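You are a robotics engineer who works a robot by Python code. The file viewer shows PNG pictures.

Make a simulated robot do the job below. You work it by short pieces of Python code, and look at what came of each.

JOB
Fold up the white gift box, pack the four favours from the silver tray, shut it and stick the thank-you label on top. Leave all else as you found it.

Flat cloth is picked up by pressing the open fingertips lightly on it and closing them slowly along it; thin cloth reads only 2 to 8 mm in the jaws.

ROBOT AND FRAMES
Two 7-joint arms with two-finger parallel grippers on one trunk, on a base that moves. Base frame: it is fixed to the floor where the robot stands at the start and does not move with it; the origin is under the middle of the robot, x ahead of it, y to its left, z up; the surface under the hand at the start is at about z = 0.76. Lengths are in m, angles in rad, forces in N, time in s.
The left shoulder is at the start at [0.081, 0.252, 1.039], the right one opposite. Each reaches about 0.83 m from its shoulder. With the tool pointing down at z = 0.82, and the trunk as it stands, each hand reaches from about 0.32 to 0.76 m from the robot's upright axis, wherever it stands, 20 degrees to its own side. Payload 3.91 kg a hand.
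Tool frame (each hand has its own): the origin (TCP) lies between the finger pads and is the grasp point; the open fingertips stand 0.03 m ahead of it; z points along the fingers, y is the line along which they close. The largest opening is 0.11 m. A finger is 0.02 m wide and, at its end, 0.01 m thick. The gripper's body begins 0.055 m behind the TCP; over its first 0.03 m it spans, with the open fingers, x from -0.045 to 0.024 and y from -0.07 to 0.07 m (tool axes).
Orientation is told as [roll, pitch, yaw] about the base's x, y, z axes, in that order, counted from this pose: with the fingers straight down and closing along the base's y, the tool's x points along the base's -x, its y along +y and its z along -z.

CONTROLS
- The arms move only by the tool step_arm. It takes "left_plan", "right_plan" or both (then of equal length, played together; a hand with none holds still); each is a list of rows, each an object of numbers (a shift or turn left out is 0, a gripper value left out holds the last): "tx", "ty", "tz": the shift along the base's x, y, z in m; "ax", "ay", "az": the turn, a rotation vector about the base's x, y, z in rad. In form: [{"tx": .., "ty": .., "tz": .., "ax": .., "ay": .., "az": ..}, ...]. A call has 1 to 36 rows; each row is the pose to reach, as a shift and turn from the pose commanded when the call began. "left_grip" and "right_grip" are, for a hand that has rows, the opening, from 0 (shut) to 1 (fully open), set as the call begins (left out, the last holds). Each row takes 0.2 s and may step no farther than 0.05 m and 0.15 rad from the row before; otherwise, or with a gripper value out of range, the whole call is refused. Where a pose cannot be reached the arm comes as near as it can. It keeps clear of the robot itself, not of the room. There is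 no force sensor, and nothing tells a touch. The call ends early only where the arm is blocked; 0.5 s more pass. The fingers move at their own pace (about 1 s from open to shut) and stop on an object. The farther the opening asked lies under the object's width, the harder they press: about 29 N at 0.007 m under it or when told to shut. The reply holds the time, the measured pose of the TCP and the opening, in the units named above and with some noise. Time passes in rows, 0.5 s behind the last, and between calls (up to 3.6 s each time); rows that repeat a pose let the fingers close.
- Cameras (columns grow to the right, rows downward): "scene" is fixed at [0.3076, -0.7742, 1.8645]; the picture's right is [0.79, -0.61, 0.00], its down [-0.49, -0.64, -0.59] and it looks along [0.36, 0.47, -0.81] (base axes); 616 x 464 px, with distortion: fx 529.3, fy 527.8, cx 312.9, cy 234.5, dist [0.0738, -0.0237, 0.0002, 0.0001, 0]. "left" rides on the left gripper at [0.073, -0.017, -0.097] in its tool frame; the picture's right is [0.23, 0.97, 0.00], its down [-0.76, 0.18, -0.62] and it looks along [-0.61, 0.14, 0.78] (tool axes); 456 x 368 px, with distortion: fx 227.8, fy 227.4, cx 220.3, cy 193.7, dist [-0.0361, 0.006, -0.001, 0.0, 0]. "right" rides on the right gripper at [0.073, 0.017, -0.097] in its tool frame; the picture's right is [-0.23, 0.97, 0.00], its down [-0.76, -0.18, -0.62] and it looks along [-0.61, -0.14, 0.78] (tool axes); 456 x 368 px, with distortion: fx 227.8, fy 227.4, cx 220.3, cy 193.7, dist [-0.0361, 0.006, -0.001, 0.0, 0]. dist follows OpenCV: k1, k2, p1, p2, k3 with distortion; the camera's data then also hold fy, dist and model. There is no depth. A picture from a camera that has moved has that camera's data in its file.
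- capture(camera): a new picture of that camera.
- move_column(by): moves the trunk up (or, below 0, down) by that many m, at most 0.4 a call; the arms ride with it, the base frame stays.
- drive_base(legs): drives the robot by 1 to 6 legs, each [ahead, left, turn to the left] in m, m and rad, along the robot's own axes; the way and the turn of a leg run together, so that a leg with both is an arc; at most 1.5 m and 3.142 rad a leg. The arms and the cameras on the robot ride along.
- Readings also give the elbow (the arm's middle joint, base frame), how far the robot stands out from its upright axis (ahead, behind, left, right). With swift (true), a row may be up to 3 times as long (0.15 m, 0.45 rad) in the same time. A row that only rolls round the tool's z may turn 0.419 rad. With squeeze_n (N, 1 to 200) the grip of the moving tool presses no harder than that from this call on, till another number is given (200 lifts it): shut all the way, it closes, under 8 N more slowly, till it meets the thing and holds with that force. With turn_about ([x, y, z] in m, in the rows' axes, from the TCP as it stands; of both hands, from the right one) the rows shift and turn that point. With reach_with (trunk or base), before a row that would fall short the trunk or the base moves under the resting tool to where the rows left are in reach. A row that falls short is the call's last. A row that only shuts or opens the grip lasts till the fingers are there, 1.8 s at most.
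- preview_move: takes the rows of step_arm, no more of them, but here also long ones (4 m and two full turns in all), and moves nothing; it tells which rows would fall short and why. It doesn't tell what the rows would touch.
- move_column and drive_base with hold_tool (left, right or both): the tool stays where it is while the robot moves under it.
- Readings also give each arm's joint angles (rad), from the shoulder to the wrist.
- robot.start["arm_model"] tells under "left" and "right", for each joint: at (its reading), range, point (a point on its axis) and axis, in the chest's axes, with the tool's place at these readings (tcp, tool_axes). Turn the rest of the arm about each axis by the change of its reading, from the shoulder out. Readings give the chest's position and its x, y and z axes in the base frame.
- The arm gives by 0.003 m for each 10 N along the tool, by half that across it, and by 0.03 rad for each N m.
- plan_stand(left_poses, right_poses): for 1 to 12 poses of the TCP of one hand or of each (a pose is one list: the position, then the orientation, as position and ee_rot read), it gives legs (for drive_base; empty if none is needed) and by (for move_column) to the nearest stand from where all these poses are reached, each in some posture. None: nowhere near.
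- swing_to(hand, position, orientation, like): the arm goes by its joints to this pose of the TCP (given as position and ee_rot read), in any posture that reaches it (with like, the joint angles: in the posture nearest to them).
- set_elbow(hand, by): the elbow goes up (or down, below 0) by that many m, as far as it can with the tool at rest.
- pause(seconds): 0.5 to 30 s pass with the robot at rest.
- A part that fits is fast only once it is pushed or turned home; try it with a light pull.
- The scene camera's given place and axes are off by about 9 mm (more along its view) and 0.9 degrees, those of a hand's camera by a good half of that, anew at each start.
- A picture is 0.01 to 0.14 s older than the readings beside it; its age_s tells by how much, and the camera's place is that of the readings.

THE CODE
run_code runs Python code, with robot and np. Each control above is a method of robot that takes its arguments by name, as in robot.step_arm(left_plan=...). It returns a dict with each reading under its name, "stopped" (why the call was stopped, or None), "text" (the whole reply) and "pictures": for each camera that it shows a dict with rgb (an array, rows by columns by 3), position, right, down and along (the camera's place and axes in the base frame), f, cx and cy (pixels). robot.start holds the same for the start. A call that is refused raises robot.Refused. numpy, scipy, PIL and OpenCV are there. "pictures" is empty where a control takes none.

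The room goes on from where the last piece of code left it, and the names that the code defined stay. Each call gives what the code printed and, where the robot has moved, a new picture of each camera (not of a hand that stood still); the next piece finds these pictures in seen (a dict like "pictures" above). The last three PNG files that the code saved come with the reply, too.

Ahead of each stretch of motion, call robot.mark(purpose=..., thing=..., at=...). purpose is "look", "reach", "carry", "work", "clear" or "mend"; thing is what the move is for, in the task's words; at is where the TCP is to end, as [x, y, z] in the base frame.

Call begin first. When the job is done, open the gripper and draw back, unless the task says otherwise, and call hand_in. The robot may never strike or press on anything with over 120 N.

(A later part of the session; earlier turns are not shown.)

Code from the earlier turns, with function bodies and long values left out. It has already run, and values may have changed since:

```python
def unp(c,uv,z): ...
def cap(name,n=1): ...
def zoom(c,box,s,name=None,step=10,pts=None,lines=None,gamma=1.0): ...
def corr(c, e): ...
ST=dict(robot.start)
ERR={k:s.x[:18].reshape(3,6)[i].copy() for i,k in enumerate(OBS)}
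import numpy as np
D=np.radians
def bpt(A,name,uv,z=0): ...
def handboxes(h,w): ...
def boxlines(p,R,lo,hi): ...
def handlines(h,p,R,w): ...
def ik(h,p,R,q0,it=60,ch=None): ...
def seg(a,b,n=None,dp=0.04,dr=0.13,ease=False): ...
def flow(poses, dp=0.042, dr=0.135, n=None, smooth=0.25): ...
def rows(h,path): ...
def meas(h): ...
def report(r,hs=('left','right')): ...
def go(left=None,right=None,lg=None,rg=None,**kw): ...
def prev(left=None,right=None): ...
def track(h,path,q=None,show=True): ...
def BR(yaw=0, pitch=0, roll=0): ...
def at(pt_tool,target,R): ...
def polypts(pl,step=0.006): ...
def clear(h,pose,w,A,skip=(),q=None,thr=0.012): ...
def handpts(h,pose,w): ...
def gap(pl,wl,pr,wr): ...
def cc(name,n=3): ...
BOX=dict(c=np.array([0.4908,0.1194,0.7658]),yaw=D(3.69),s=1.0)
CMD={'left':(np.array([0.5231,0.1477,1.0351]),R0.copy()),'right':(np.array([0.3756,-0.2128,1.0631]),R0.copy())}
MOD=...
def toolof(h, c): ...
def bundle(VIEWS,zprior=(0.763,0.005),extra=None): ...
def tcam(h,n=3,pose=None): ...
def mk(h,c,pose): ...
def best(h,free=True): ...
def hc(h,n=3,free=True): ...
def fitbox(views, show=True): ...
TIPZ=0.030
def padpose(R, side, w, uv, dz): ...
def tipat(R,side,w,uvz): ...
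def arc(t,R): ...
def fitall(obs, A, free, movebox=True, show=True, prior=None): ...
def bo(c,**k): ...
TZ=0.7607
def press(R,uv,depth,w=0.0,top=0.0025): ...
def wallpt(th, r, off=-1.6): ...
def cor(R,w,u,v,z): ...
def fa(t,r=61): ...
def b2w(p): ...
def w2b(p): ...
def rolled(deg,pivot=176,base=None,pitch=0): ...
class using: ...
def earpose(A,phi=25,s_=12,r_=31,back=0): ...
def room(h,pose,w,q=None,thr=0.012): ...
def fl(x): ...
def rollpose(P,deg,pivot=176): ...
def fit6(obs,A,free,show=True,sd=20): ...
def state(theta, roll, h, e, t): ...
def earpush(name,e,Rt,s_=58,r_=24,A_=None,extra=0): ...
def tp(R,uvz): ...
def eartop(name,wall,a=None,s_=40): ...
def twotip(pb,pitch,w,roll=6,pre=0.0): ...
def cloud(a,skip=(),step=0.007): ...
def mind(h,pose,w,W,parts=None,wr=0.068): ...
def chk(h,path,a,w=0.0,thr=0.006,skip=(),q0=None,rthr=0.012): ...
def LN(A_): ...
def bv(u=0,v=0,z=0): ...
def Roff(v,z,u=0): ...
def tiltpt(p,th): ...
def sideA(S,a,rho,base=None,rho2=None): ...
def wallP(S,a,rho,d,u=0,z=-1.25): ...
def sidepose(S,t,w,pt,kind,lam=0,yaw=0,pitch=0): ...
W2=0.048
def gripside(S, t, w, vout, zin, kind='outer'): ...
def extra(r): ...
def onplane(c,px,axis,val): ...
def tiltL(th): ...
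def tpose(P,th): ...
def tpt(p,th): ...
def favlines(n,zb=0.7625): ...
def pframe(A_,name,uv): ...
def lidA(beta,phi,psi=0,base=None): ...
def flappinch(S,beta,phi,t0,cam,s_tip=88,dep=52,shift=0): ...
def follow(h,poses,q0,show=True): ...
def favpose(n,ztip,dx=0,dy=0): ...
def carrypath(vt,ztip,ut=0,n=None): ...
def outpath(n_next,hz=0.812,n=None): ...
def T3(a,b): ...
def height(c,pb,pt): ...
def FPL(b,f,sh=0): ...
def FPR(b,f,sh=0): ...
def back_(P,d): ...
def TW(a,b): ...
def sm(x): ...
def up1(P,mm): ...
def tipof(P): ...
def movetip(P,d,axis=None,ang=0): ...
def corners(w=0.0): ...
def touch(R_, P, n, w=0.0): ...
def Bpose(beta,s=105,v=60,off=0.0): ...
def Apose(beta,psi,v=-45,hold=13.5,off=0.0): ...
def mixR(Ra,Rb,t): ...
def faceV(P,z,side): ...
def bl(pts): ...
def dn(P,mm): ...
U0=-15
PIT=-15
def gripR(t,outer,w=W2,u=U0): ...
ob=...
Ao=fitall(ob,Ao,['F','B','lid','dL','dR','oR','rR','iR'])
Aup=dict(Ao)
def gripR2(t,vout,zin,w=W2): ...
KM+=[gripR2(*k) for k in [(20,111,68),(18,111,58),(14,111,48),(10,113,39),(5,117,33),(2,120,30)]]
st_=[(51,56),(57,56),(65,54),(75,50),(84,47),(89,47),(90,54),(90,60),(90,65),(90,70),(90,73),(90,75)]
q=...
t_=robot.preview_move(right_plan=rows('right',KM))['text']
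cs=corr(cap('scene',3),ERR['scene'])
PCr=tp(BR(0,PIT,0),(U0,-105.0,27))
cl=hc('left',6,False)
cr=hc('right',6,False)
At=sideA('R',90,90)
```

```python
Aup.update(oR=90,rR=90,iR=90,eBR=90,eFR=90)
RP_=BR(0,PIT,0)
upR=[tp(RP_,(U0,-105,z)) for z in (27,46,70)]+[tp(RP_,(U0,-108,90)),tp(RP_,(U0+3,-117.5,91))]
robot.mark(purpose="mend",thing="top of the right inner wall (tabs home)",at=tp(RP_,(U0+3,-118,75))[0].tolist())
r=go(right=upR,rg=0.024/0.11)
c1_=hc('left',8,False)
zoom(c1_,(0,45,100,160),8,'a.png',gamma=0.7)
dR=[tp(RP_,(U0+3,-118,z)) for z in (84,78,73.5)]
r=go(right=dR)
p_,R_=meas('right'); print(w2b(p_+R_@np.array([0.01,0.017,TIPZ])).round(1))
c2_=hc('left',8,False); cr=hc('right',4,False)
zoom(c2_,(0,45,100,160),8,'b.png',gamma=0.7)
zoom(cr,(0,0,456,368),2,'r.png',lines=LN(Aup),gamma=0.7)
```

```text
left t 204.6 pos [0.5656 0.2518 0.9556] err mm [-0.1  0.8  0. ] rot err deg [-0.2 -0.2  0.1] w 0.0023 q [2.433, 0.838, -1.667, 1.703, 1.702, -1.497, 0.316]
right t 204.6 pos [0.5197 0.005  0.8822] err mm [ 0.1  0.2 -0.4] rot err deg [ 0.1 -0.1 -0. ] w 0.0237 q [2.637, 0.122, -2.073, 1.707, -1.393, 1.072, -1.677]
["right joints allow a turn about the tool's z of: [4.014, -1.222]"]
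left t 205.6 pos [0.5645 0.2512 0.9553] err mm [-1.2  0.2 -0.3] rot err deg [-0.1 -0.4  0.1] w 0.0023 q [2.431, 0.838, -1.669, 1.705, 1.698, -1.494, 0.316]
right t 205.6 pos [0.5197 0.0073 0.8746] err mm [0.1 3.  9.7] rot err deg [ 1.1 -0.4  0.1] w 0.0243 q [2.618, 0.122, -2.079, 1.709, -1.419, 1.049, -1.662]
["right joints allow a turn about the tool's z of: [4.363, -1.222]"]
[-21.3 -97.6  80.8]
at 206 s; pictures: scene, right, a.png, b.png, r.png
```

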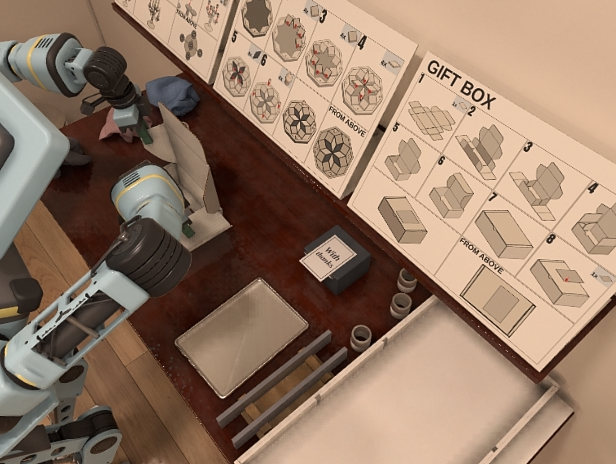

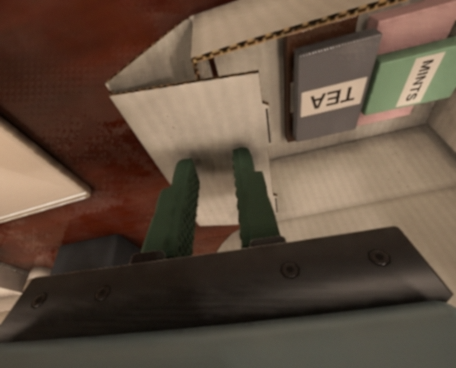

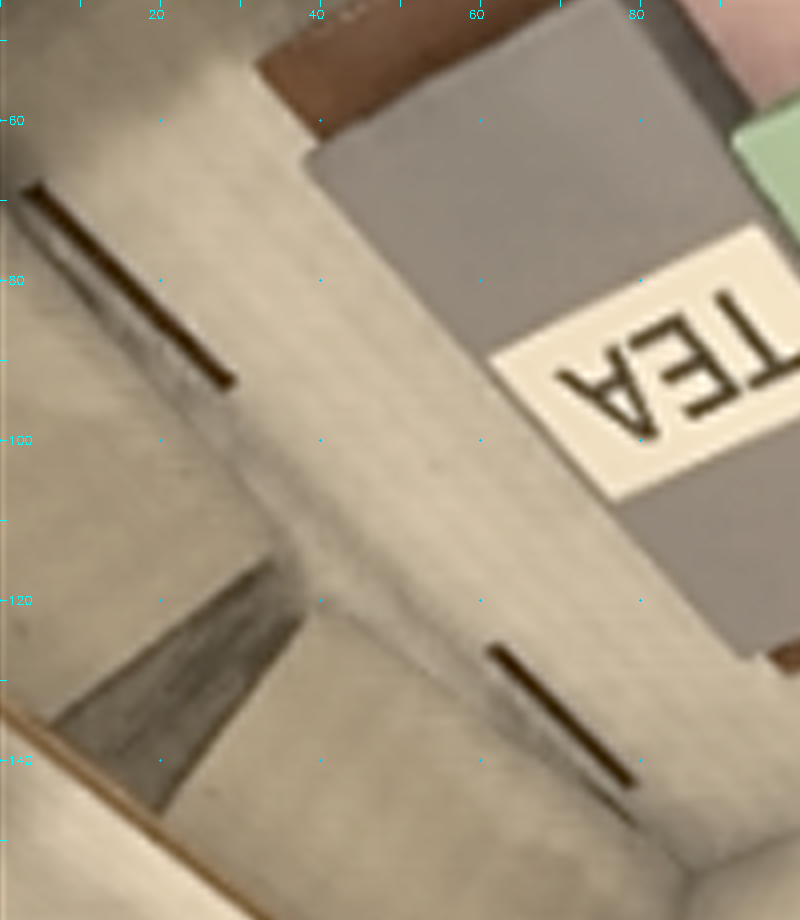

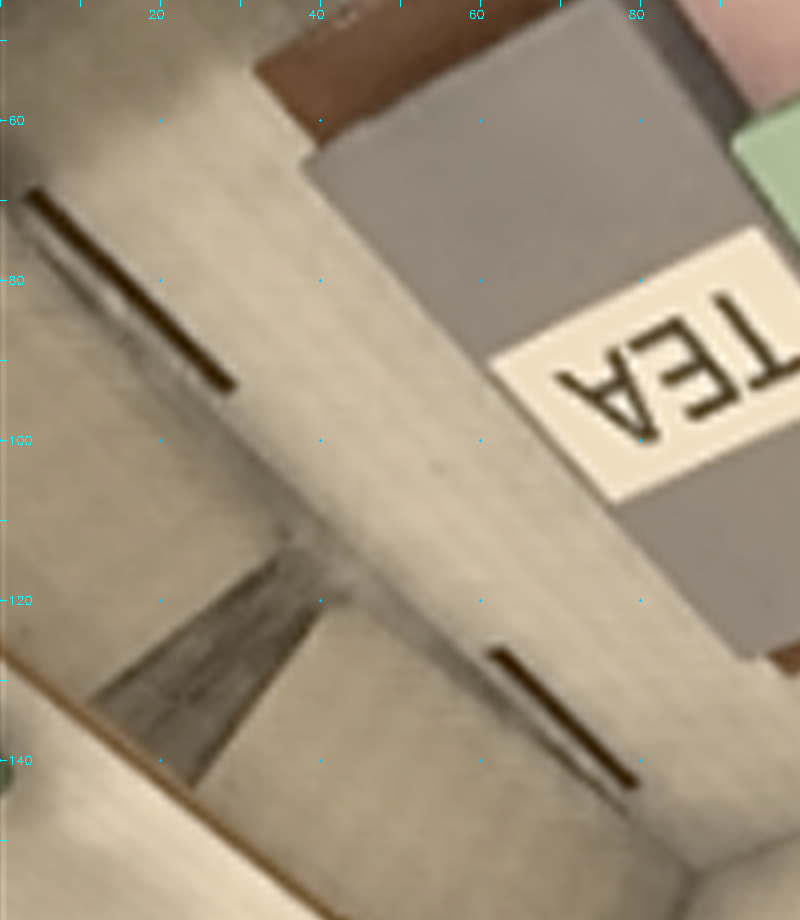

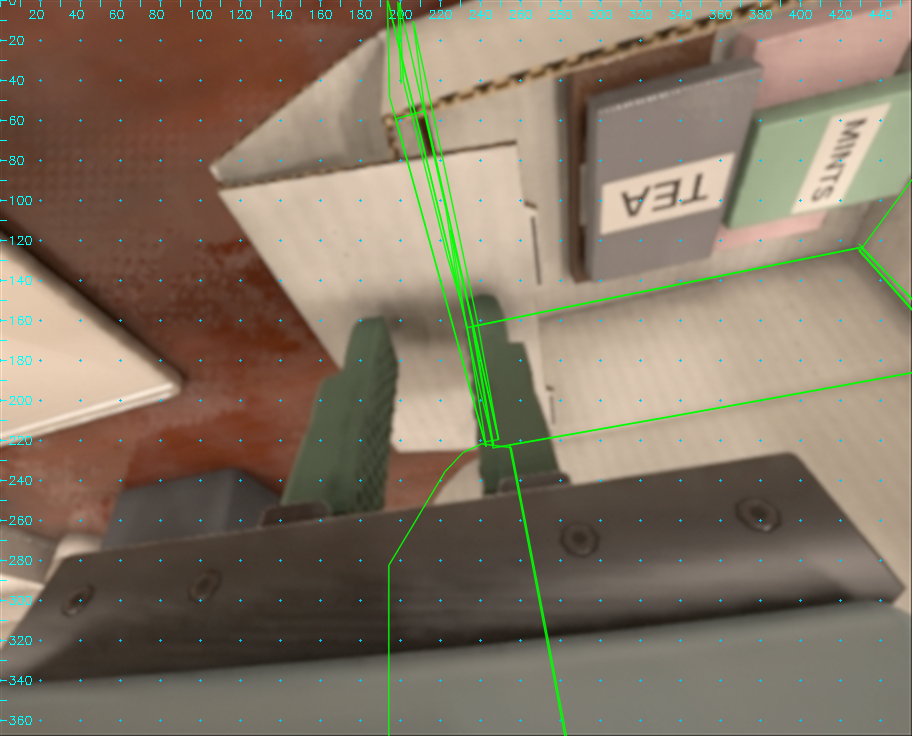

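```python
PIT=-25; U0=10
def gripR(t,outer,w=W2,u=None):
    R_=BR(0,PIT,t)
    return at(np.array([0,-w/2,TIPZ]),b2w(np.array([U0 if u is None else u,outer[0],outer[1]])),R_)
Aup.update(oR=52,rR=56,iR=58,eBR=84,eFR=84)
G0=gripR(40,(-176,56))
P0_=CMD['right']
pR=[up1(P0_,9),up1(P0_,20)]+flow([up1(P0_,20),tp(BR(0,-19,18),(-4,-148,96)),G0],n=6,smooth=0.15)
q=np.array(ST['right_joint angles'])
for P_ in pR:
    q,e=ik('right',P_[0],P_[1],q)
    print(w2b(tipof(P_)).round(0),fl(clear('right',P_,0.024,Aup,q=q,thr=0.012)),fl(room('right',P_,0.024)))
t_=robot.preview_move(right_plan=rows('right',pR))['text']; print(t_)
assert 'every row is in reach' in t_
robot.mark(purpose="mend",thing="right side wall of the gift box",at=G0[0].tolist())
r=go(right=pR)
cl=hc('left',4,False); cr=hc('right',4); cs=corr(cap('scene',3),ERR['scene'])
zoom(cr,(120,0,456,270),3,'r.png',gamma=0.7,lines=LN(Aup))
zoom(cl,(0,0,240,220),4,'l.png',gamma=0.7)
zoom(cs,(110,140,240,260),7,'s.png',gamma=0.8)
```

```text
[ -12. -118.   82.] [('eFR', 'f+', 9.9), ('iR', 'f+', 0.0), ('iR', 'f-', 6.6)] []
[ -12. -118.   93.] [('iR', 'f+', 9.0)] []
[ -10. -126.   94.] [] []
[  -6. -140.   95.] [] []
[  -2. -150.   91.] [] []
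[   4. -153.   82.] [('dR', 'body', 11.4), ('rR', 'f-', 9.8), ('iR', 'f-', 9.8)] []
[   8. -156.   74.] [('oR', 'f-', 8.5), ('rR', 'f-', 8.3), ('iR', 'f+', 8.7), ('iR', 'f-', 10.4)] []
[  10. -158.   71.] [('oR', 'f-', 8.8), ('rR', 'f+', 11.7), ('rR', 'f-', 8.8), ('iR', 'f+', 6.6)] []
every row is in reach
Traceback (most recent call last):
  File "code141", line 16, in <module>
    r=go(right=pR)
Refused: row 4 steps farther than a row can; nothing moved
at 206 s; pictures: scene
```

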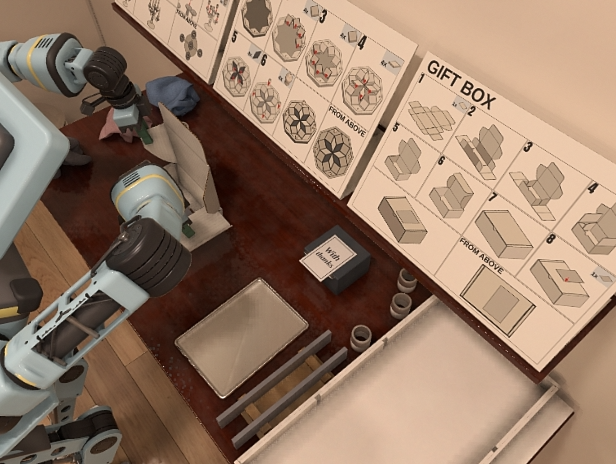

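```python
import inspect
cs=corr(cap('scene',3),ERR['scene'])
cl=hc('left',3,free=False); cr=hc('right',3,free=False)
zoom(cs,(60,180,330,400),4,'s.png',lines=None)
zoom(cl,(0,0,456,368),2.5,'l.png',lines=None)
zoom(cr,(0,0,456,368),2.5,'r.png',lines=None)
print(meas('left'),meas('right'))
```

```text
(array([0.5645, 0.2512, 0.9553]), array([[-0.83780706,  0.52215769,  0.15947001],
       [ 0.51712847,  0.85262164, -0.07492985],
       [-0.17509278,  0.01968973, -0.98435503]])) (array([0.5197, 0.0073, 0.8746]), array([[-0.96389785, -0.02204466,  0.2653582 ],
       [-0.01638784,  0.9995892 ,  0.02351313],
       [-0.26576753,  0.0183156 , -0.96386314]]))
at 206 s; pictures: s.png, l.png, r.png
```

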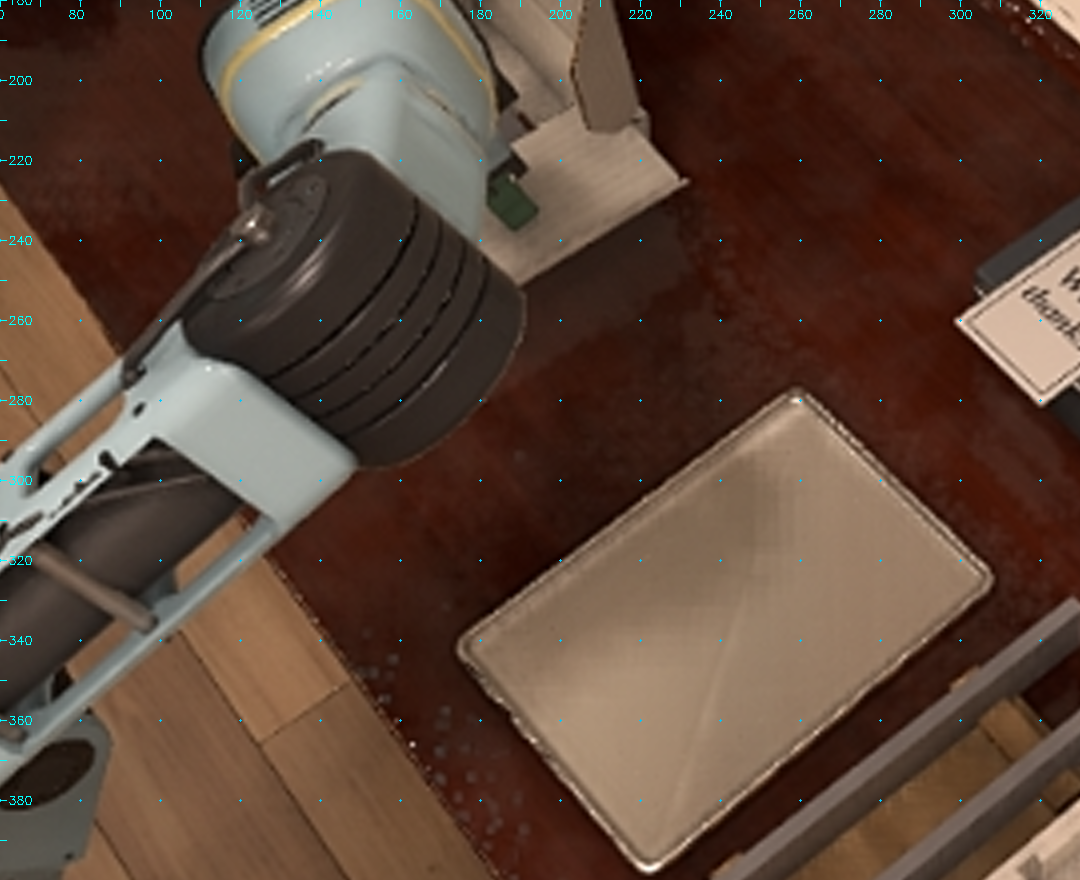

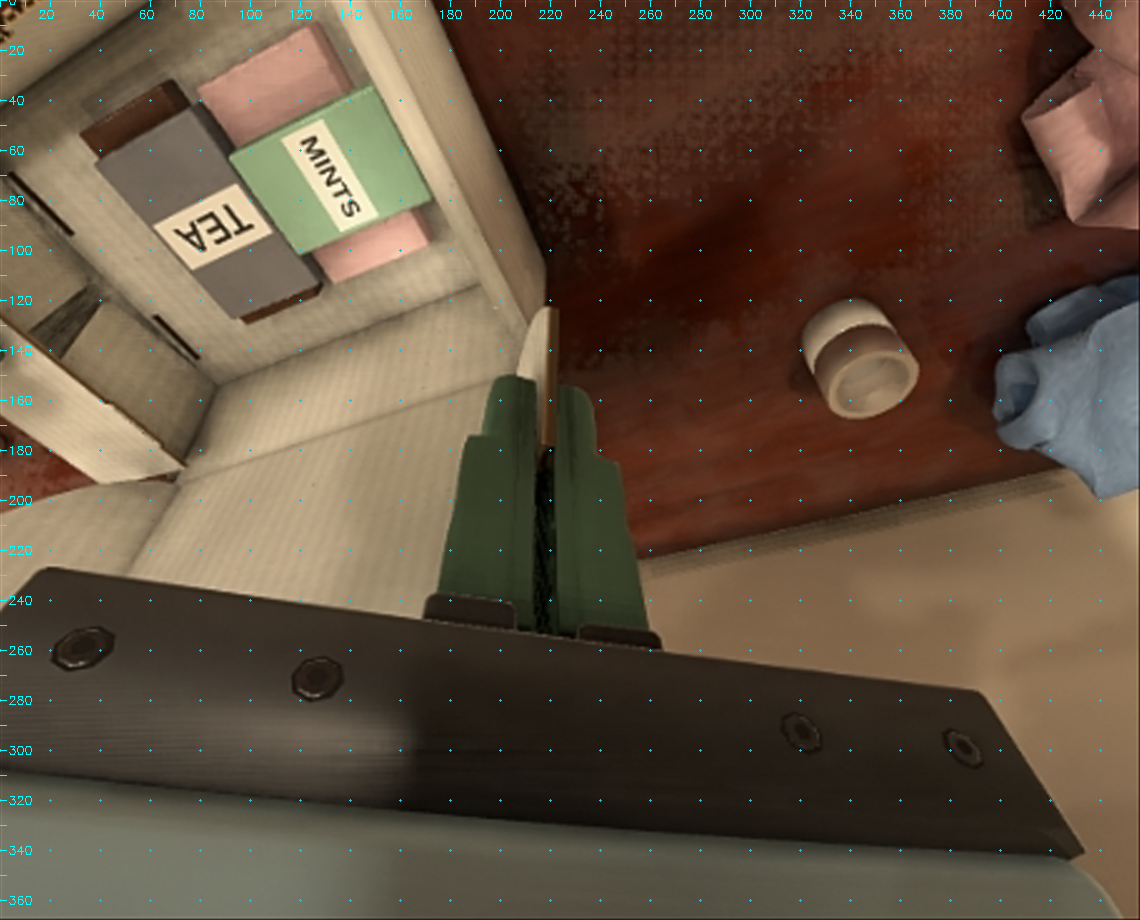

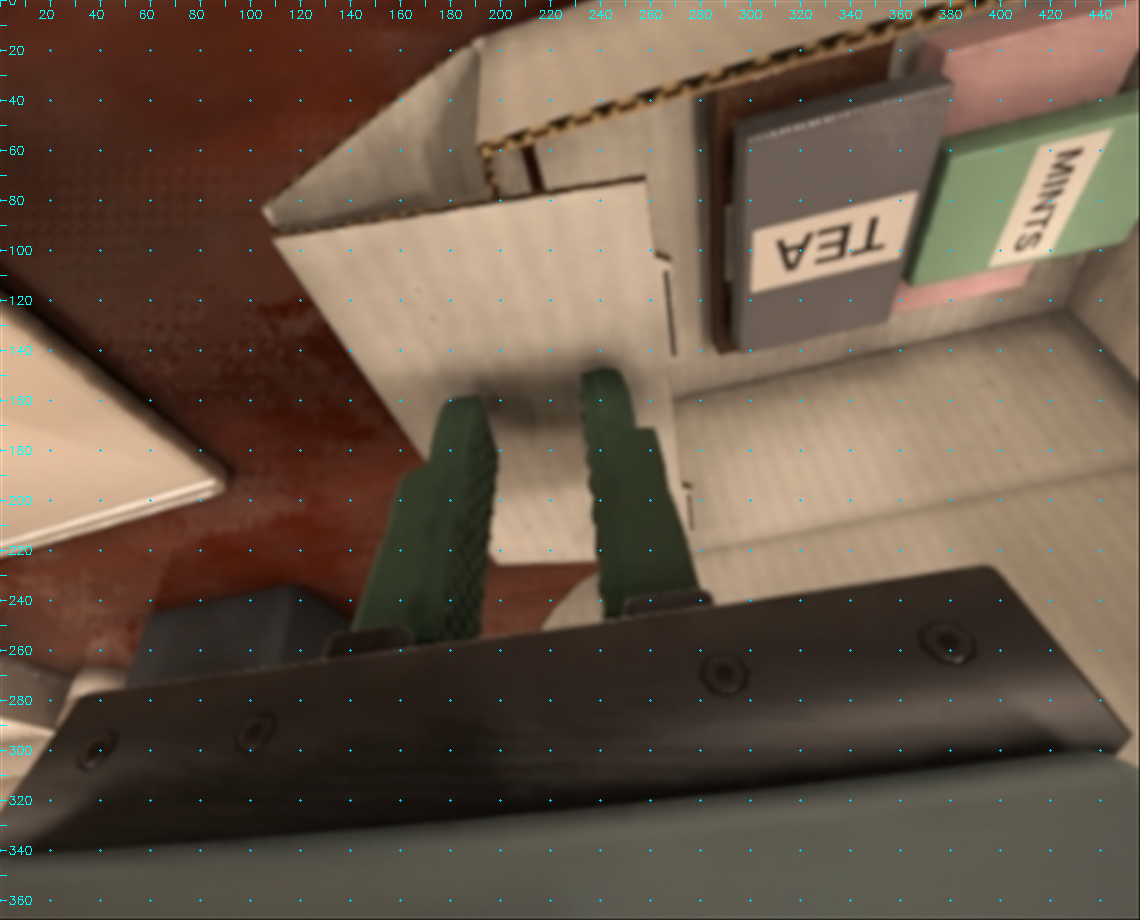

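```python
import dis
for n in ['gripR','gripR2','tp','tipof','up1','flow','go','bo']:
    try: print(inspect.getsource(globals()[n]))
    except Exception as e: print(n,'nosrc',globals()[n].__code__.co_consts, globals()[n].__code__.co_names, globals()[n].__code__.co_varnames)
G0=gripR(40,(-176,56))
def show(P,w):
    p,R=P
    t=p+R[:,2]*0.03
    return np.round(w2b(t),1), np.round(w2b(t+R[:,1]*w/2),1), np.round(w2b(t-R[:,1]*w/2),1)
for k in [(40,(-176,56)),(40,(-155,53)),(37,(-146,56)),(33,(-136,59)),(27,(-125.5,60.5)),(23,(-115.5,61.5)),(21,(-111.3,60))]:
    print(k,show(gripR(*k),W2))
for k in [(20,111,68),(18,111,58),(14,111,48),(10,113,39),(5,117,33),(2,120,30)]:
    print(k,show(gripR2(*k),W2))
print(show(CMD['right'],0.024),show(meas('right'),0.024))
```

```text
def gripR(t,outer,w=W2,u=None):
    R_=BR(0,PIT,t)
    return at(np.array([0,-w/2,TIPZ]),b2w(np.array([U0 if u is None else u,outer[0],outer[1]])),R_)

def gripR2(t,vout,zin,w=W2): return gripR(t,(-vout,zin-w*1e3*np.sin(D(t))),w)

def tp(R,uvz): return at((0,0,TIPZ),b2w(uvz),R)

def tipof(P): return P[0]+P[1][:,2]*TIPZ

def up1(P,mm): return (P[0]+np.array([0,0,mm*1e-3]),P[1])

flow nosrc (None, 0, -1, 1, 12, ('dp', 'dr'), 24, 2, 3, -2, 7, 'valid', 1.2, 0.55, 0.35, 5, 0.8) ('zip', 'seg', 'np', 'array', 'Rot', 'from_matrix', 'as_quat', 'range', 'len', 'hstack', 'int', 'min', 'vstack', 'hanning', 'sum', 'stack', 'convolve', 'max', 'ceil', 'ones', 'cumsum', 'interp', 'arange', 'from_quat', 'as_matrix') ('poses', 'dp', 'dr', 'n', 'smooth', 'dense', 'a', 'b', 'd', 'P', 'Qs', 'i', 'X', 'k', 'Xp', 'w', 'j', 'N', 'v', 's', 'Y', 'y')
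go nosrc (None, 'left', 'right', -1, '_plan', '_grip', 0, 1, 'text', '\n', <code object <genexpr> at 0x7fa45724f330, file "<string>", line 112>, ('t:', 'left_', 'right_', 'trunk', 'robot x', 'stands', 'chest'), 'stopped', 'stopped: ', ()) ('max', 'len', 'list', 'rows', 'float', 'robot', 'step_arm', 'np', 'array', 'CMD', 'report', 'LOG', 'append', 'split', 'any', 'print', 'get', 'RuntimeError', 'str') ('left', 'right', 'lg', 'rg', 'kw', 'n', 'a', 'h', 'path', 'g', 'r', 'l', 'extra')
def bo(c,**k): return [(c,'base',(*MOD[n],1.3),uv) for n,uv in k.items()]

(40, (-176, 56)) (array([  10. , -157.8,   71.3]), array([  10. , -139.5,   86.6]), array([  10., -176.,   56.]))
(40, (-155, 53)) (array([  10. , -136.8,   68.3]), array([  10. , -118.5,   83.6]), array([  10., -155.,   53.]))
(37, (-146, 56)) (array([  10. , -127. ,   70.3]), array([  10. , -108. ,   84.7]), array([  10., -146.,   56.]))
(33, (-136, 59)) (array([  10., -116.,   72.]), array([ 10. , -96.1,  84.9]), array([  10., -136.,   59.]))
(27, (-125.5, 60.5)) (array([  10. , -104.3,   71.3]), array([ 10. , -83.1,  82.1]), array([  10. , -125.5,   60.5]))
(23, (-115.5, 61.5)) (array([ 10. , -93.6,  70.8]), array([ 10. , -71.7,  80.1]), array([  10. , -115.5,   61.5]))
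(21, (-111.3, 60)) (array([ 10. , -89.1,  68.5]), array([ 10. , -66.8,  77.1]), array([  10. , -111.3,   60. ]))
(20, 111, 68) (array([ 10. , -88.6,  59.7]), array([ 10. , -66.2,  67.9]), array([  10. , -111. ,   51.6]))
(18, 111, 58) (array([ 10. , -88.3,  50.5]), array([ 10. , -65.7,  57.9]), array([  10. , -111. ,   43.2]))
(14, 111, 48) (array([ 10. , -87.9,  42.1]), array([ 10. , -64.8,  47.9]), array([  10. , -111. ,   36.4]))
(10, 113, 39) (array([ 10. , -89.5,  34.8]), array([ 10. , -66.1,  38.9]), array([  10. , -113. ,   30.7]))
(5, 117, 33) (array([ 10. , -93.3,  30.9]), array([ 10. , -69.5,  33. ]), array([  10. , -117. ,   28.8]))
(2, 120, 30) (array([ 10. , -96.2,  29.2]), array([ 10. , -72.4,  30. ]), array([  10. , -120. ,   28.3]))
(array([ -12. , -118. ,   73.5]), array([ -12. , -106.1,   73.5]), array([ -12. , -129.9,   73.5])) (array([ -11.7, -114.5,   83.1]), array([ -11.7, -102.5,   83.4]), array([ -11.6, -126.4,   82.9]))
at 206 s; pictures: none, as the robot has not moved
```

```python
P0=CMD['right']
P1=tp(BR(0,-16,3),(-10,-120,100))
P2=tp(BR(0,-22,28),(4,-158,98))
path=flow([P0,P1,P2,G0],n=9)
for P in path: print(show(P,0.024))
robot.mark(purpose='mend',thing='right side wall of the gift box',at=[float(x) for x in G0[0]])
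r=go(right=path)
cs=corr(cap('scene',3),ERR['scene'])
cl=hc('left',3,free=False); cr=hc('right',3,free=True)
zoom(cs,(90,130,270,290),6,'s.png',lines=LN(Aup))
zoom(cl,(0,0,240,230),4.5,'l.png',lines=LN(Aup))
zoom(cr,(0,0,456,368),2.5,'r.png',lines=LN(Aup))
```

```text
(array([ -10.7, -119.7,   87.1]), array([ -10.7, -107.8,   87.5]), array([ -10.7, -131.6,   86.6]))
(array([  -8. , -125.5,   98.6]), array([  -7.9, -113.6,   99.9]), array([  -8. , -137.3,   97.2]))
(array([  -4.9, -133.6,   98.7]), array([  -4.8, -121.9,  101.1]), array([  -5. , -145.2,   96.2]))
(array([  -1.8, -141.9,   98.2]), array([  -1.7, -130.6,  101.8]), array([  -1.9, -153.3,   94.6]))
(array([   1.3, -150.3,   97.9]), array([   1.3, -139.4,  102.6]), array([   1.2, -161.3,   93.2]))
(array([   4.2, -156.5,   94.6]), array([   4.3, -146. ,  100.3]), array([   4.2, -167. ,   88.9]))
(array([   7. , -157.8,   84.7]), array([   7. , -147.9,   91.4]), array([   6.9, -167.7,   78.1]))
(array([   9.1, -157.7,   75.4]), array([   9.1, -148.4,   82.7]), array([   9.1, -167.1,   68. ]))
(array([  10. , -157.8,   71.3]), array([  10. , -148.6,   79. ]), array([  10. , -166.9,   63.7]))
left t 207.7 pos [0.5668 0.2515 0.9546] err mm [ 1.1  0.5 -1. ] rot err deg [-0.1 -0.1 -0.1] w 0.0023 q [2.436, 0.838, -1.665, 1.703, 1.705, -1.503, 0.314]
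right t 207.7 pos [ 0.5399 -0.0529  0.8538] err mm [ 1.9  0.  -0.8] rot err deg [-0.2 -0.1 -0.1] w 0.0235 q [2.407, 0.648, -2.058, 2.012, -2.075, 0.478, -1.295]
["right joints allow a turn about the tool's z of: [5.585, -2.618]"]
at 208 s; pictures: scene, right, s.png, l.png, r.png
```

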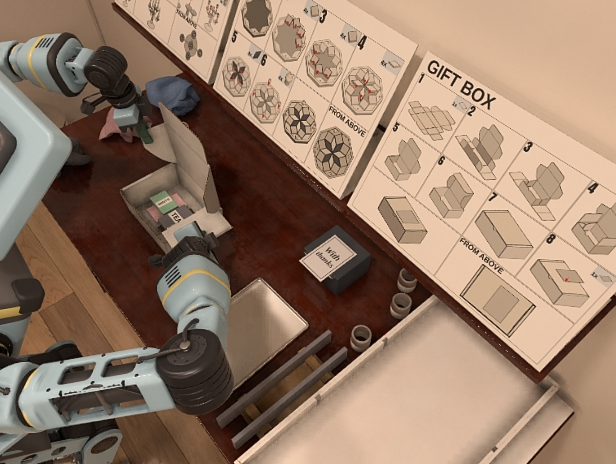

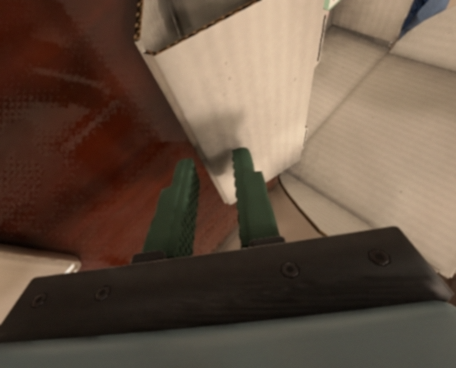

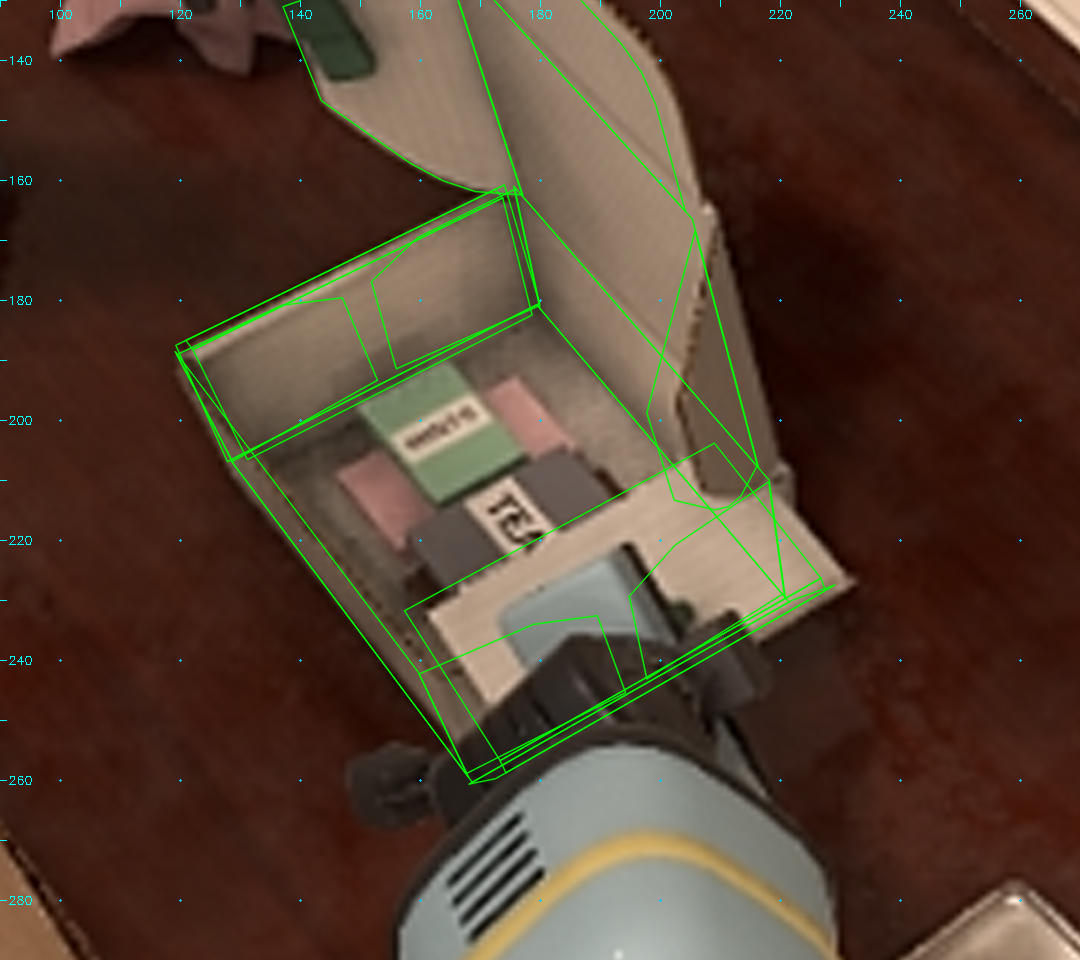

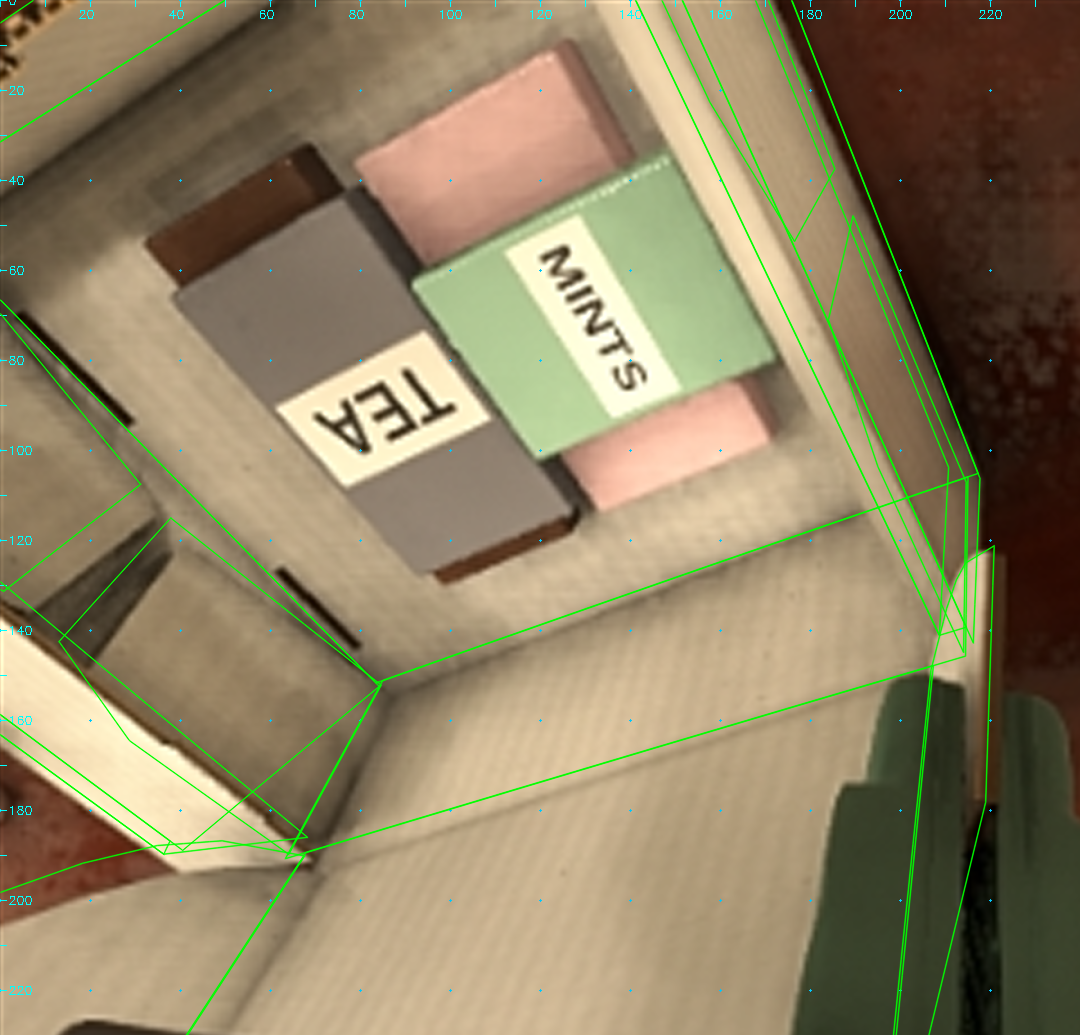

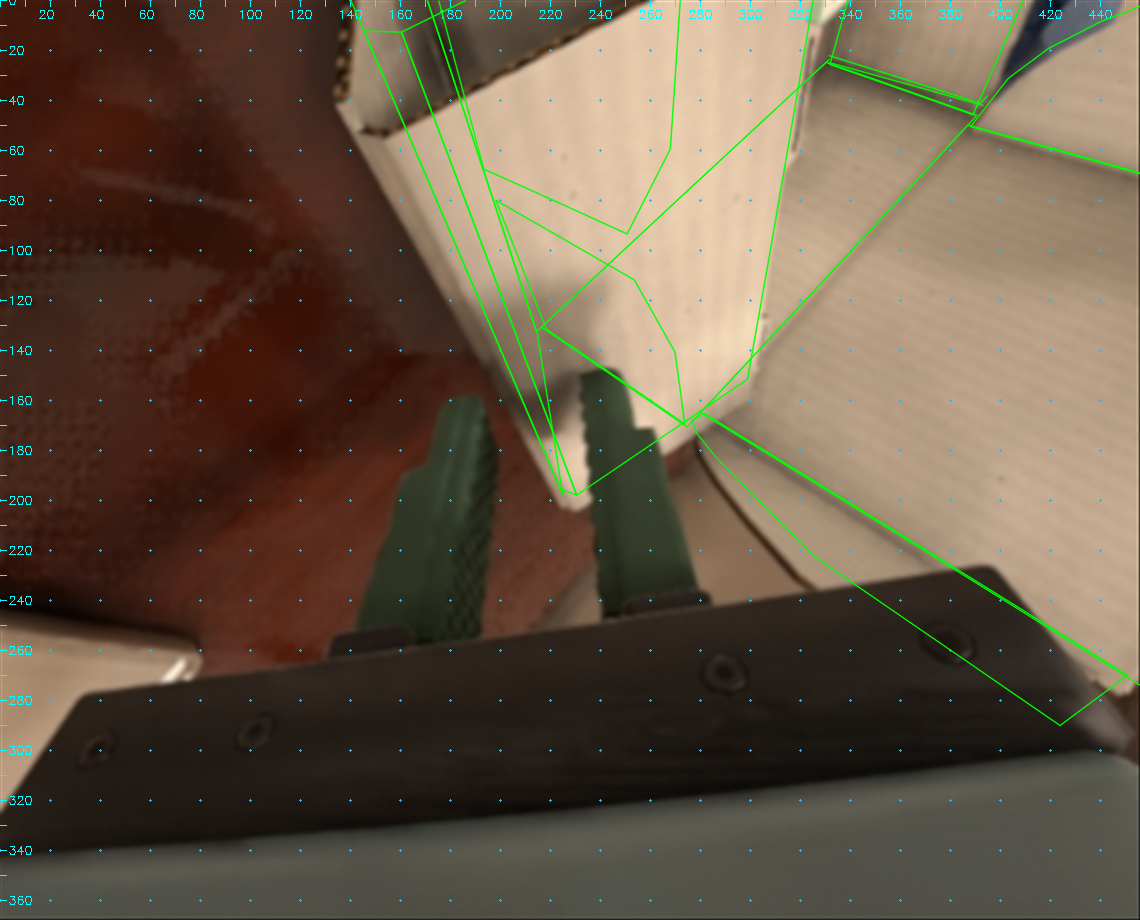

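```python
print(MOD)
zoom(cl,(0,50,110,210),8,'l.png',step=10)
zoom(cs,(110,150,245,270),8,'s.png',step=10)
zoom(cr,(120,0,420,230),4,'r.png',step=20)
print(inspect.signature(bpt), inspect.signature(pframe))
```

```text
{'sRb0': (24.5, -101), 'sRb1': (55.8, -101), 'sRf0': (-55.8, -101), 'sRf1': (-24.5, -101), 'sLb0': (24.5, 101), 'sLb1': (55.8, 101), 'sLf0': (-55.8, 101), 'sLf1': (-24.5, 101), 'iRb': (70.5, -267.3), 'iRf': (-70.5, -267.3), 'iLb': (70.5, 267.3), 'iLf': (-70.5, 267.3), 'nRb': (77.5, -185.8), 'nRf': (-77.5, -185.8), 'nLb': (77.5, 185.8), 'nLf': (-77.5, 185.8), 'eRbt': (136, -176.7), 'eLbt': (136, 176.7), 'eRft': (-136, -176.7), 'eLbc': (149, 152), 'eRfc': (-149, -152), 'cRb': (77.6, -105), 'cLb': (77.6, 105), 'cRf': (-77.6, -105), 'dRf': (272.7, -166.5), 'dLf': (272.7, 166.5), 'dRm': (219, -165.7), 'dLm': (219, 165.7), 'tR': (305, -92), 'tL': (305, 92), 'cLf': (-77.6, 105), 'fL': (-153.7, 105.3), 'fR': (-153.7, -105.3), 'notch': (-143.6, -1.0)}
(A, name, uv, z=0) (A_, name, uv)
at 208 s; pictures: l.png, s.png, r.png
```

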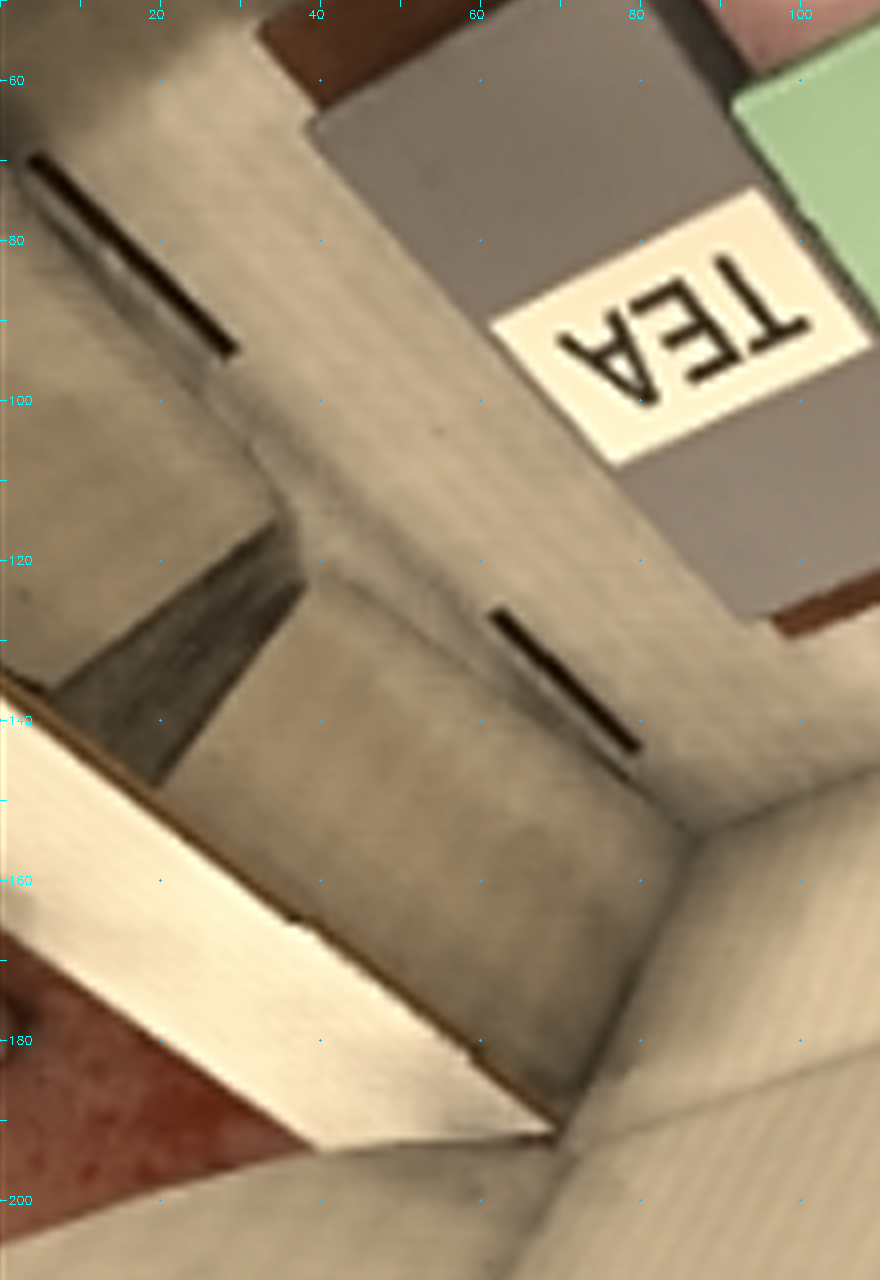

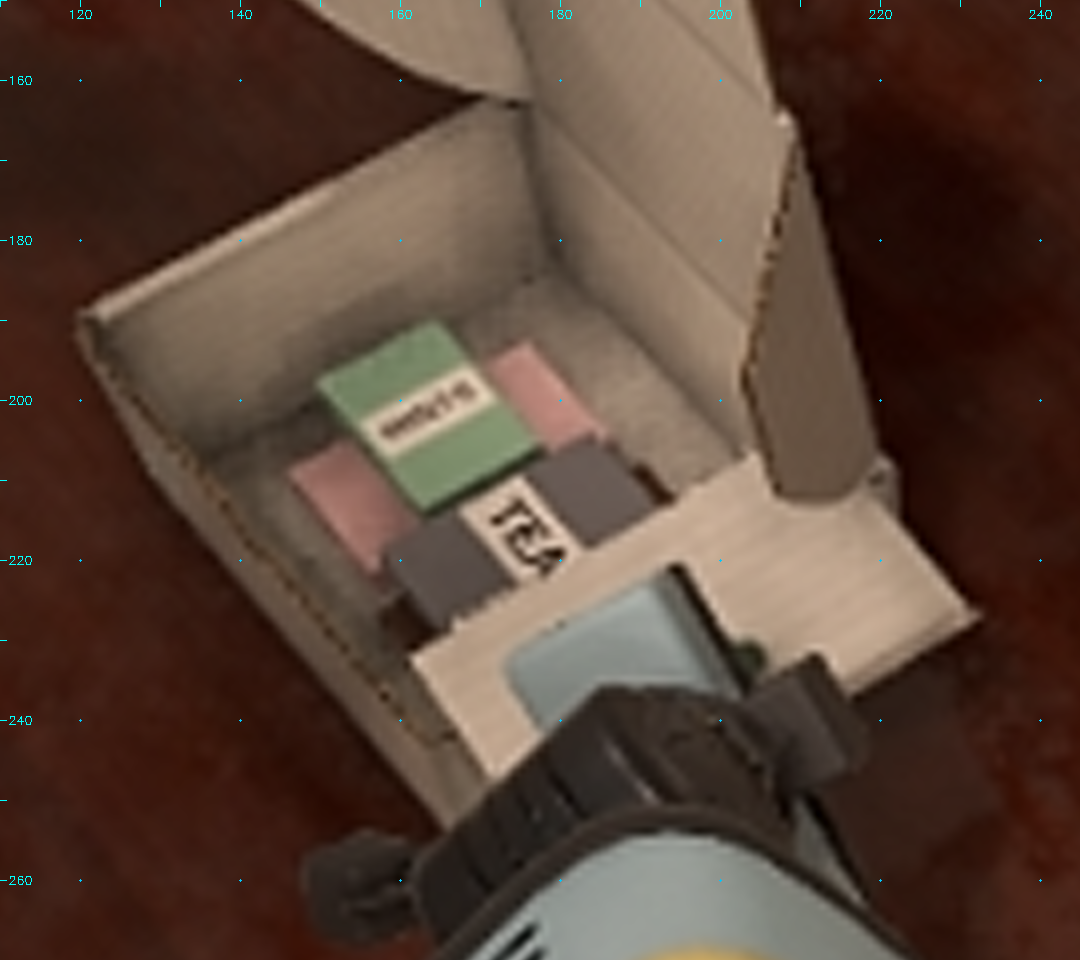

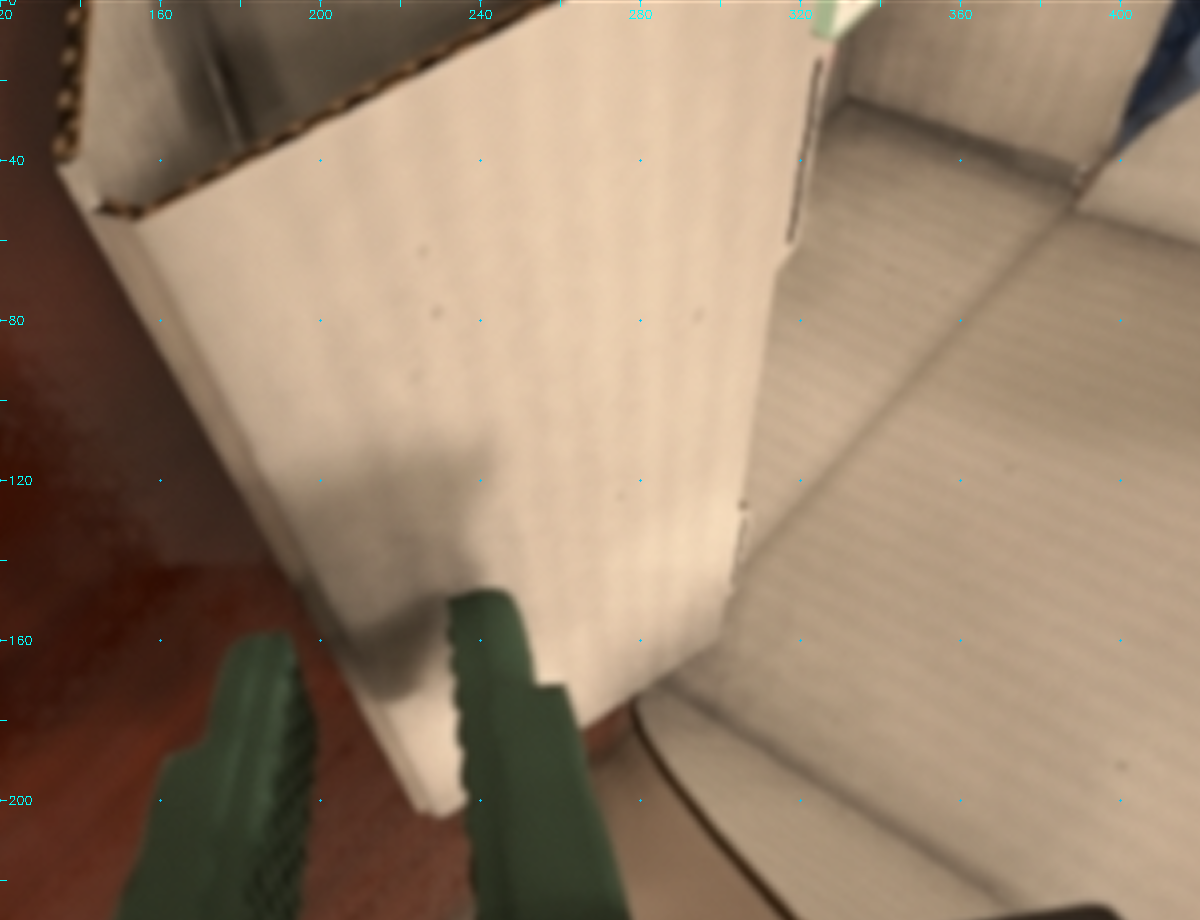

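```python
BOX_prev={k:(v.copy() if hasattr(v,'copy') else v) for k,v in BOX.items()}
for n,uv in dict(sRf0=(4.3,69.6),sRf1=(29.4,94.2),sRb0=(61.8,126.4),sRb1=(79.6,143.7)).items():
    p=unp(cl,uv,TZ+0.0025) if True else None
    print(n,MOD[n],np.round(w2b(p),1))
obs=bo(cl,sRf0=(4.3,69.6),sRf1=(29.4,94.2),sRb0=(61.8,126.4),sRb1=(79.6,143.7))
obs+=[(cs,'iR',(-70.5,-267.3,0),(161.4,232.0)),(cs,'iR',(70.5,-267.3,0),(204.2,206.3)),(cl,'iR',(70.5,-267.3,0),(69.7,191.5)),
      (cr,'iR',(70.5,-267.3,0),(300,161)),(cs,'oR',(77.5,-185.8,0),(232.7,227.2)),(cr,'oR',(77.5,-185.8,0),(224.5,202.5)),(cr,'oR',(-77.5,-185.8,0),(134.5,41)),
      (cs,'F',(-153.7,105.3,0),(120,190))]
A2=fitall(obs,Aup,['oR','rR','iR'],movebox=True)
print(A2,BOX)
zoom(cs,(90,130,270,290),6,'s.png',lines=LN(A2))
zoom(cl,(0,0,240,230),4.5,'l.png',lines=LN(A2))
zoom(cr,(0,0,456,368),2.5,'r.png',lines=LN(A2))
```

```text
sRf0 (-55.8, -101) [ -48.7 -105.3    1.3]
sRf1 (-24.5, -101) [ -17.6 -103.9    1.3]
sRb0 (24.5, -101) [  31.  -102.4    1.3]
sRb1 (55.8, -101) [  62.  -101.     1.3]
box [0.5397 0.1206] 3.73 {'oR': np.float64(50.6), 'rR': np.float64(54.1), 'iR': np.float64(57.5)} res [-0.6  0.5 -0.5  0.5  0.1  0.4  0.2  0.5 -0.1 -0.1  7.3 -4.  -0.4  0.5
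 -0.3 -1.6 -0.  -1.2  0.7 -0.6 -0.7 -0.7 -0.5  0.4]
{'F': np.float64(87.58863346052598), 'eFL': 90, 'eFR': 84, 'B': np.float64(86.74723147593107), 'eBR': 84, 'eBL': 90, 'lid': np.float64(4.715560637069844), 'oL': 90, 'oR': np.float64(50.58479096981509), 'rL': 90, 'iL': 90, 'rR': np.float64(54.13363975359436), 'iR': np.float64(57.50958583996008), 'dL': np.float64(56.94965210790837), 'dR': np.float64(49.83340365221331), 'tuck': np.float64(0.2974835153166066)} {'c': array([0.5397493 , 0.12058959, 0.7619    ]), 'yaw': np.float64(0.06502688527576297), 's': np.float64(1.0076994284057896), 'tilt': array([[1., 0., 0.],
       [0., 1., 0.],
       [0., 0., 1.]])}
at 208 s; pictures: s.png, l.png, r.png
```

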